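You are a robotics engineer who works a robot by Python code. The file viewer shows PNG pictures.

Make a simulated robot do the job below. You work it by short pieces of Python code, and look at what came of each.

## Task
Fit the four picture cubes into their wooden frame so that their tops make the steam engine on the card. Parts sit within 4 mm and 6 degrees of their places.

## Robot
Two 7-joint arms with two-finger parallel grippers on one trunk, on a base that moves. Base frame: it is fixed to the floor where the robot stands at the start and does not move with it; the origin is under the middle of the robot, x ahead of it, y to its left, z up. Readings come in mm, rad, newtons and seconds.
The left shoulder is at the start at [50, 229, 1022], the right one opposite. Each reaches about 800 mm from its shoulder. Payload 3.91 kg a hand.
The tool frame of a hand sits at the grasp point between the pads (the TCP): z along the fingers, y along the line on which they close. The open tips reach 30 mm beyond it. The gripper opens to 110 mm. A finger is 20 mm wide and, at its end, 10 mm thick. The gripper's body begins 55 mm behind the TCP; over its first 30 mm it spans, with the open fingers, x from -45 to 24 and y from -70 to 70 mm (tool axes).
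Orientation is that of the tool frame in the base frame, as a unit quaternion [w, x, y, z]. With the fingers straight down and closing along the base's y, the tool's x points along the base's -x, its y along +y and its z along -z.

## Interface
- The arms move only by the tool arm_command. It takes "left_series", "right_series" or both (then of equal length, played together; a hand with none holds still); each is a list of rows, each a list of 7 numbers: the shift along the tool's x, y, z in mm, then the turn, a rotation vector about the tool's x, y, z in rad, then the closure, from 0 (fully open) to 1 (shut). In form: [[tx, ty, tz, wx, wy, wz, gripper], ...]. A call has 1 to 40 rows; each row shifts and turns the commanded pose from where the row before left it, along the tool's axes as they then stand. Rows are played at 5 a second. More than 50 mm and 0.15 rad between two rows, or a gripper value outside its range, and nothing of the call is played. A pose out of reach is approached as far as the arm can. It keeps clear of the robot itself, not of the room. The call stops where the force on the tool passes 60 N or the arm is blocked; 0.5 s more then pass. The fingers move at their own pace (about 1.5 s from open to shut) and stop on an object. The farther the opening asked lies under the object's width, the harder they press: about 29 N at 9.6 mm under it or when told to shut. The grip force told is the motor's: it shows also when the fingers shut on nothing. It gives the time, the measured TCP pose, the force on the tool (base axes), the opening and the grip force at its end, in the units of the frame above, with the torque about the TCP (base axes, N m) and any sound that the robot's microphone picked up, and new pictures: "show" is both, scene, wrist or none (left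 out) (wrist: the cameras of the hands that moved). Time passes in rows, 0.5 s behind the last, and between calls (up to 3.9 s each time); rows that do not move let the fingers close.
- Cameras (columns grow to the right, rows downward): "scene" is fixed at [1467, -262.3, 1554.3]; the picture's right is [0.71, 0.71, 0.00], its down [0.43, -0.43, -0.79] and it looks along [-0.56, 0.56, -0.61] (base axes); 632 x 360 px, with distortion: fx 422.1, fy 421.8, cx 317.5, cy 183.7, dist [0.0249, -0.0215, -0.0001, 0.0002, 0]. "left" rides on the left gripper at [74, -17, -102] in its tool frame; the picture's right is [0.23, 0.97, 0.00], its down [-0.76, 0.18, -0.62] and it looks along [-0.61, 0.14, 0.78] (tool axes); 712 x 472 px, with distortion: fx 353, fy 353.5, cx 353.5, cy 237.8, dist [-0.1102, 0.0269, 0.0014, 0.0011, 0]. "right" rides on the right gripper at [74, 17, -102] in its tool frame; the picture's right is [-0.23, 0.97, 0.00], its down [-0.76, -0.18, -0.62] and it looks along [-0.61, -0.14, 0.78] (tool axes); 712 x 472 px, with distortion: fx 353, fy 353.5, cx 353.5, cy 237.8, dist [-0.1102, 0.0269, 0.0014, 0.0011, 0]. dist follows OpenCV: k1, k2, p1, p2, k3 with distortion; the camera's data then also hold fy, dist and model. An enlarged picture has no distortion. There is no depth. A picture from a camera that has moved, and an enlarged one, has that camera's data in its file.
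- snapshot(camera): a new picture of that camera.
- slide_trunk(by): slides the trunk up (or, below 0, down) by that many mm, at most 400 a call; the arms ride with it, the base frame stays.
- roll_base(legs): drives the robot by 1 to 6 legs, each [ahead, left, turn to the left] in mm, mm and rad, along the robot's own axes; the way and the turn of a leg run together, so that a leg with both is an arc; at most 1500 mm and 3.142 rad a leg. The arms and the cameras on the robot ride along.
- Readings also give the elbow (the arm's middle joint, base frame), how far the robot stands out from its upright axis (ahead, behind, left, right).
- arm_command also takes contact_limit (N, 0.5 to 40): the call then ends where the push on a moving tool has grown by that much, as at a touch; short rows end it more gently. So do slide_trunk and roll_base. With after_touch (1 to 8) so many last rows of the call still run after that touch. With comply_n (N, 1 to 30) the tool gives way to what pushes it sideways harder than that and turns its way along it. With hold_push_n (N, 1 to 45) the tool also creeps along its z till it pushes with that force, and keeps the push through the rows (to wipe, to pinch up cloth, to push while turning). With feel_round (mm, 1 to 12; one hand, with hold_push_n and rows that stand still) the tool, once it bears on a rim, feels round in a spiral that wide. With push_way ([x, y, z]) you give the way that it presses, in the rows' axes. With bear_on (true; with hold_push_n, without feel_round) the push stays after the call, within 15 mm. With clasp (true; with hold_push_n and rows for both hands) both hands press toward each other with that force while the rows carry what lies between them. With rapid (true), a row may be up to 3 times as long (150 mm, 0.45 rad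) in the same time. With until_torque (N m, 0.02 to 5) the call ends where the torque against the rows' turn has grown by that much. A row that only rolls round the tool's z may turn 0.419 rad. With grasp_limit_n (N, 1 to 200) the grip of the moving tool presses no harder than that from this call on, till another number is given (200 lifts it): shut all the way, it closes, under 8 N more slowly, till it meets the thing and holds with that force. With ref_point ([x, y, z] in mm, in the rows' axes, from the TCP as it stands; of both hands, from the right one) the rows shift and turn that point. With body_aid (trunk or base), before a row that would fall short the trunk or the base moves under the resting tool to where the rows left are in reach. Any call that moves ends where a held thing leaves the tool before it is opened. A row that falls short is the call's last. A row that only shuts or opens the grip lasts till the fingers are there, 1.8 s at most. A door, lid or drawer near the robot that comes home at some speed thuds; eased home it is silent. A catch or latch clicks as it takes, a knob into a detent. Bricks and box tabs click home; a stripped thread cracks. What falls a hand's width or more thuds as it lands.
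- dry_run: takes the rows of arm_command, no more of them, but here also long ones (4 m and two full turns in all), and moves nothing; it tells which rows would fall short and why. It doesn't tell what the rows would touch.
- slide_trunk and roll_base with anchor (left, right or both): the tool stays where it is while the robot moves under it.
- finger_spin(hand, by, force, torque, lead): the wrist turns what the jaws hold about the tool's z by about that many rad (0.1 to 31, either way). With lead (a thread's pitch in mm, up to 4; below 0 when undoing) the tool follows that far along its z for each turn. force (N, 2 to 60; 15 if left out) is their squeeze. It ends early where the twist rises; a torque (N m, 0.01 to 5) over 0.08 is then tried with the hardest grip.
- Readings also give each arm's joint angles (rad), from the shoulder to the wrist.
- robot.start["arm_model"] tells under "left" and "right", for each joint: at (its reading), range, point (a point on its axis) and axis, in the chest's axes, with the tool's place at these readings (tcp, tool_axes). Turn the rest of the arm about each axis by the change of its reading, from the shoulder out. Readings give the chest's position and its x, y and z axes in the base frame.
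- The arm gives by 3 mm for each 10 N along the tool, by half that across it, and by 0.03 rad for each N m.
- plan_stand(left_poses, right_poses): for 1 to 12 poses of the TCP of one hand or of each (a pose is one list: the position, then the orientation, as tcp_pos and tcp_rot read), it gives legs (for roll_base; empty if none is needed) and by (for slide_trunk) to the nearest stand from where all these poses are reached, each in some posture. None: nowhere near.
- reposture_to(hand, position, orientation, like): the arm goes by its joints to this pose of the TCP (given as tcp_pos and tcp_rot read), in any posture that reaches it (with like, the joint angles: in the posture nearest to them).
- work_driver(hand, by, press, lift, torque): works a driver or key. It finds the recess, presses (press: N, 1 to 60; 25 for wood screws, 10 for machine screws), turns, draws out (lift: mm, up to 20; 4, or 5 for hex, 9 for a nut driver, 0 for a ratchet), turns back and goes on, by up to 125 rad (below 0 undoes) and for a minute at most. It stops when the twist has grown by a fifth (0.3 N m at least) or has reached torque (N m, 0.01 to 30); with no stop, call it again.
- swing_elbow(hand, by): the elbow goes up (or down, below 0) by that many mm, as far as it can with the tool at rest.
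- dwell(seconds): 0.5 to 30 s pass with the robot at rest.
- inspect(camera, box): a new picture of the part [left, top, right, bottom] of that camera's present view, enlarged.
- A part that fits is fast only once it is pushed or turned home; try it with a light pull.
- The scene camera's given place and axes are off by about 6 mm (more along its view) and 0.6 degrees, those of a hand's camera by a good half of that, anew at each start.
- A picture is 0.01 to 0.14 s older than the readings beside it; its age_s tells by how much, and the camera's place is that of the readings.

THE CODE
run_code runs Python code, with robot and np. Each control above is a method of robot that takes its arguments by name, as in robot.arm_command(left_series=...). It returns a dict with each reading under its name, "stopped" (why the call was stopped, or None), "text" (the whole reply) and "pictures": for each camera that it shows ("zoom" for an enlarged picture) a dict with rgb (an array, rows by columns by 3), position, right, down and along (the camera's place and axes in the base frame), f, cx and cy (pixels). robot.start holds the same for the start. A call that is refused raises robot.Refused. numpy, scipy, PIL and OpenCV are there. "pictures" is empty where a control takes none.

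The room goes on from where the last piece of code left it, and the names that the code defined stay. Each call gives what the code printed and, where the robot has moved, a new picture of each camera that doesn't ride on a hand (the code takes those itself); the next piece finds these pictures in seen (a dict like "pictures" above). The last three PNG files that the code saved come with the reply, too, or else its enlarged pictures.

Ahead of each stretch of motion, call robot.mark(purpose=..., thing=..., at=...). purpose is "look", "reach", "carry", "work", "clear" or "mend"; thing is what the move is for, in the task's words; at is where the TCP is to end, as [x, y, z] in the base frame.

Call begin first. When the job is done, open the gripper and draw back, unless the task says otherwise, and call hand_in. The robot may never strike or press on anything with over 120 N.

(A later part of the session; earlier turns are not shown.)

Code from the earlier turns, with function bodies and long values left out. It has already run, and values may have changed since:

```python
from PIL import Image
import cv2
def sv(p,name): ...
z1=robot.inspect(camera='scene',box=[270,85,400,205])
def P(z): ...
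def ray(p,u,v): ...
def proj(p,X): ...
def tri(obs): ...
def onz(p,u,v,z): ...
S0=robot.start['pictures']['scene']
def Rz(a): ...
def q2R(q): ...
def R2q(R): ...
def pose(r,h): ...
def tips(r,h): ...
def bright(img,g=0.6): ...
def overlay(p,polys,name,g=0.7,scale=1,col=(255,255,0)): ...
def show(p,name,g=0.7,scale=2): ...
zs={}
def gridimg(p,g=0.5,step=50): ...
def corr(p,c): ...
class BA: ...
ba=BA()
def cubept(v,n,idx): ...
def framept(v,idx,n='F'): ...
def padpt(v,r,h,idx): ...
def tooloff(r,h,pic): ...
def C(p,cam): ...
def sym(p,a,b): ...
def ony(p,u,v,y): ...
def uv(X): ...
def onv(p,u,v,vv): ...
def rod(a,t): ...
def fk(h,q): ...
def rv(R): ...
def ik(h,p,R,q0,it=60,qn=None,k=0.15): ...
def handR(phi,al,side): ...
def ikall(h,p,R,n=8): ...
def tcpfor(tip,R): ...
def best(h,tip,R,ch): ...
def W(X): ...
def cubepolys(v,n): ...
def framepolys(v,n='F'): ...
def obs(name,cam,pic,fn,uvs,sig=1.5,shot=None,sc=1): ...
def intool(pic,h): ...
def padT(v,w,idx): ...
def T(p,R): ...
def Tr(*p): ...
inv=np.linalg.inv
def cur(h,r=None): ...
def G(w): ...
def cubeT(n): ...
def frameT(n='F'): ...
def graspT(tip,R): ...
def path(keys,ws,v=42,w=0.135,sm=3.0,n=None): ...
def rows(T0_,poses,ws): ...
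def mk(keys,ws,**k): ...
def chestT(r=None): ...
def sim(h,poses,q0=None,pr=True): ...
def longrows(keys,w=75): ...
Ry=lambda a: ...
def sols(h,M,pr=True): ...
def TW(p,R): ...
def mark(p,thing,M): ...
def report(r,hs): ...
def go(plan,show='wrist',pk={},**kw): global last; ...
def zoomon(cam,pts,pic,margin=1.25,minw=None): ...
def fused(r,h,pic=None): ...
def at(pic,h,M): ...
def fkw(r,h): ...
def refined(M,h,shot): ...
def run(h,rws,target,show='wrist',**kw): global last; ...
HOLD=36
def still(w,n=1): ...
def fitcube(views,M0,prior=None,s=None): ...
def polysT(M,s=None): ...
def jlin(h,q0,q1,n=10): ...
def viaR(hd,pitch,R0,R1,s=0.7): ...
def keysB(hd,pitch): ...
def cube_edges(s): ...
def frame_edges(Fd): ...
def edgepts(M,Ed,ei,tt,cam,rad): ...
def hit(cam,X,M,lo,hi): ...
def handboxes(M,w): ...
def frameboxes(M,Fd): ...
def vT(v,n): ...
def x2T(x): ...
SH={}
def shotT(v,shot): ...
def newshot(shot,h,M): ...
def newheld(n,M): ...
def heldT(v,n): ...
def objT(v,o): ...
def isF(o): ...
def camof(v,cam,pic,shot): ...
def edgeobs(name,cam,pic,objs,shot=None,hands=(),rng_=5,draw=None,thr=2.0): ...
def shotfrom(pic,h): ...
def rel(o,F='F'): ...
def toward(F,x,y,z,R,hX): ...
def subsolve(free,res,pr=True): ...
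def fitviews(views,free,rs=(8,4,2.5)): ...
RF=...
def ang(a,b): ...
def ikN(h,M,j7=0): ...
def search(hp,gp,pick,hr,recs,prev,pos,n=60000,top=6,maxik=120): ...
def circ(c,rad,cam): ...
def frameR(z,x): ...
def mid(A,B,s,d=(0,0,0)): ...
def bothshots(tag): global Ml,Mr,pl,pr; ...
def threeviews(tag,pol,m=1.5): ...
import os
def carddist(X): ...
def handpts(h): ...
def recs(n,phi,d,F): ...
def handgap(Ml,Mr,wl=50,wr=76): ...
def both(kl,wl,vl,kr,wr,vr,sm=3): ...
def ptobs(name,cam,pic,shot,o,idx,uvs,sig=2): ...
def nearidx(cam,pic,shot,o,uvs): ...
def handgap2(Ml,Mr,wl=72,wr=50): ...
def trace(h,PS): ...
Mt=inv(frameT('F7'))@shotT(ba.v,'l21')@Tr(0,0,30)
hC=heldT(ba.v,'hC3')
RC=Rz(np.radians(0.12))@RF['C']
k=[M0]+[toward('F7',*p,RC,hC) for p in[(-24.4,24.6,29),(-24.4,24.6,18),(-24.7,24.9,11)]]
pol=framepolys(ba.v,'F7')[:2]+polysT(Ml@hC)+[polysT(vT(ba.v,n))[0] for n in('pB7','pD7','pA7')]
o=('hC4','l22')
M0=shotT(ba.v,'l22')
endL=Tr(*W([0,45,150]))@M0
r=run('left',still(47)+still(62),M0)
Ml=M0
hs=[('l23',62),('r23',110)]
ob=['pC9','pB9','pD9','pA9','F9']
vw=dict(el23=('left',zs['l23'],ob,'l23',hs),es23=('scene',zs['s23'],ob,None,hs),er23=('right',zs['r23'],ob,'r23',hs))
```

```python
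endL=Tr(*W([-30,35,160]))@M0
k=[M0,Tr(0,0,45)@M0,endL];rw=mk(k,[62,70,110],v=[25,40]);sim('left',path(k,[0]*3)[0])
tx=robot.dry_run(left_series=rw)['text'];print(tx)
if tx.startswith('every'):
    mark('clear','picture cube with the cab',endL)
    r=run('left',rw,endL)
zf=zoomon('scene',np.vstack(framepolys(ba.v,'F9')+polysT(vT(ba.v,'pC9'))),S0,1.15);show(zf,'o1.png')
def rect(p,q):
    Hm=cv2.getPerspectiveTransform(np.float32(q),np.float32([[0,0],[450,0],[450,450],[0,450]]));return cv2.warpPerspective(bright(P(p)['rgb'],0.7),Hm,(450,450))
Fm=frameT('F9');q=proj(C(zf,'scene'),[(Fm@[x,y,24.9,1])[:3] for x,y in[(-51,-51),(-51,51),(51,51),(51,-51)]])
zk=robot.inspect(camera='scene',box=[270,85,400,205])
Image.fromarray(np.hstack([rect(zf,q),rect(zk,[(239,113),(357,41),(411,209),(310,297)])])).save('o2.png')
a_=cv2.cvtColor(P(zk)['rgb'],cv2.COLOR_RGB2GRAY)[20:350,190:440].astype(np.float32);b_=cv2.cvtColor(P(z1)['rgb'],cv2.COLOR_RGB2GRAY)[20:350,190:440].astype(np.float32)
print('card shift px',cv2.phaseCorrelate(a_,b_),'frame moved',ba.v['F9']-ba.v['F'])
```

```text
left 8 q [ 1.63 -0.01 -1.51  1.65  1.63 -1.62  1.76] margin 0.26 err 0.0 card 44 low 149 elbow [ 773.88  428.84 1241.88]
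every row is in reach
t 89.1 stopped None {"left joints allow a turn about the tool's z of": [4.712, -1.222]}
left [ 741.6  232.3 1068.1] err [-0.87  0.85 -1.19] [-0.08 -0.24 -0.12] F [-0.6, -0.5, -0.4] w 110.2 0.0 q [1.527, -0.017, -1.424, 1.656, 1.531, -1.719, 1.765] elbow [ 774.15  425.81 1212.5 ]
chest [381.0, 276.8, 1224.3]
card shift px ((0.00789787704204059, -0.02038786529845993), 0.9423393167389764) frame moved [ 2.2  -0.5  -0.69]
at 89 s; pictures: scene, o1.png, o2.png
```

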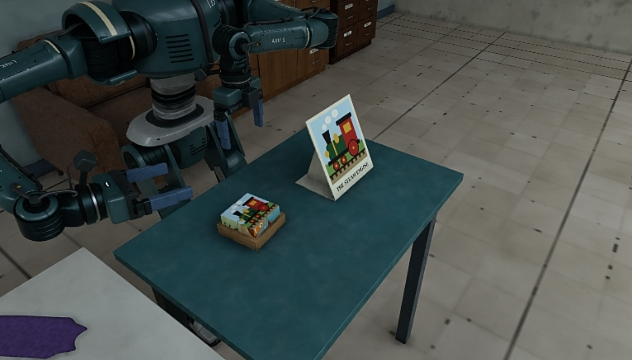

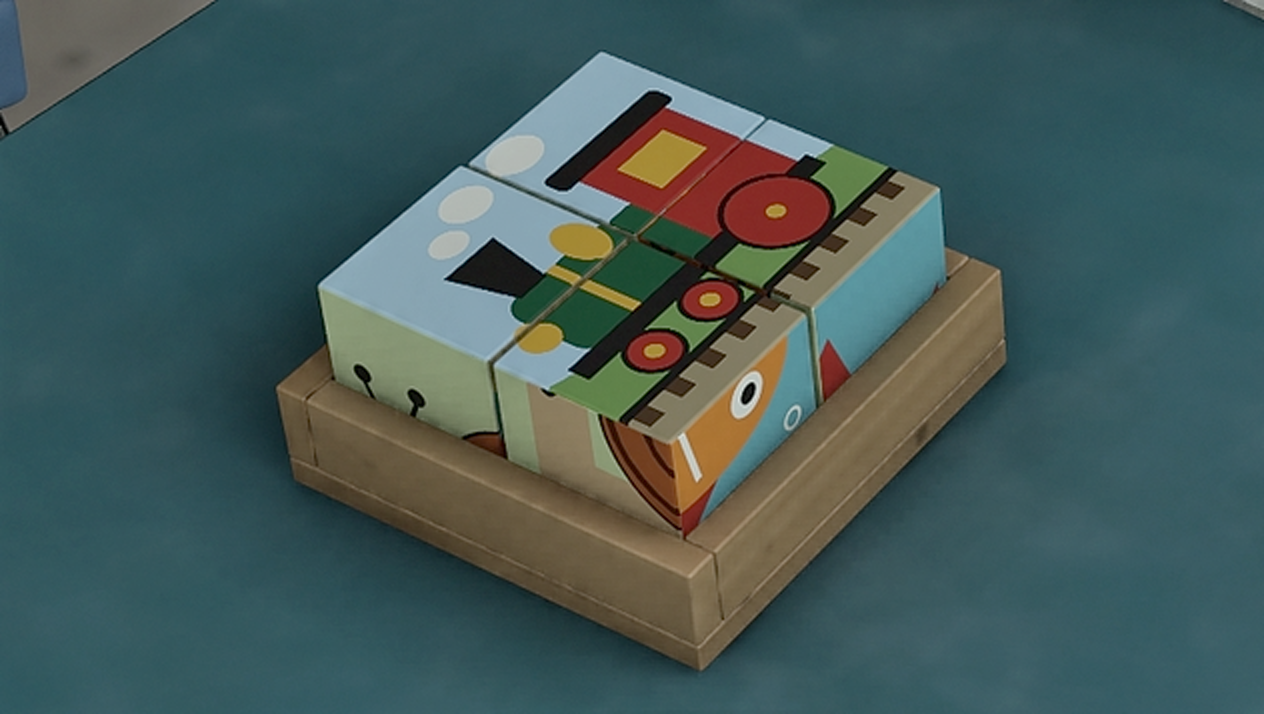

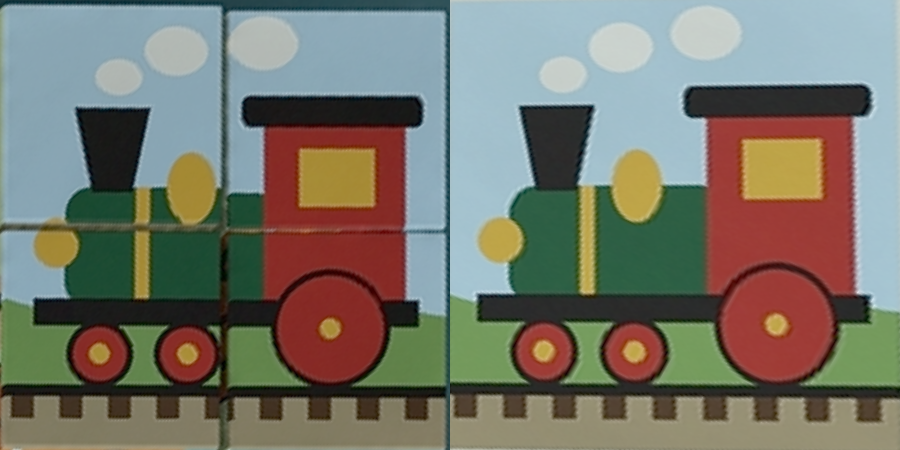

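Request:
hand_in()

```text
Handed in.
```

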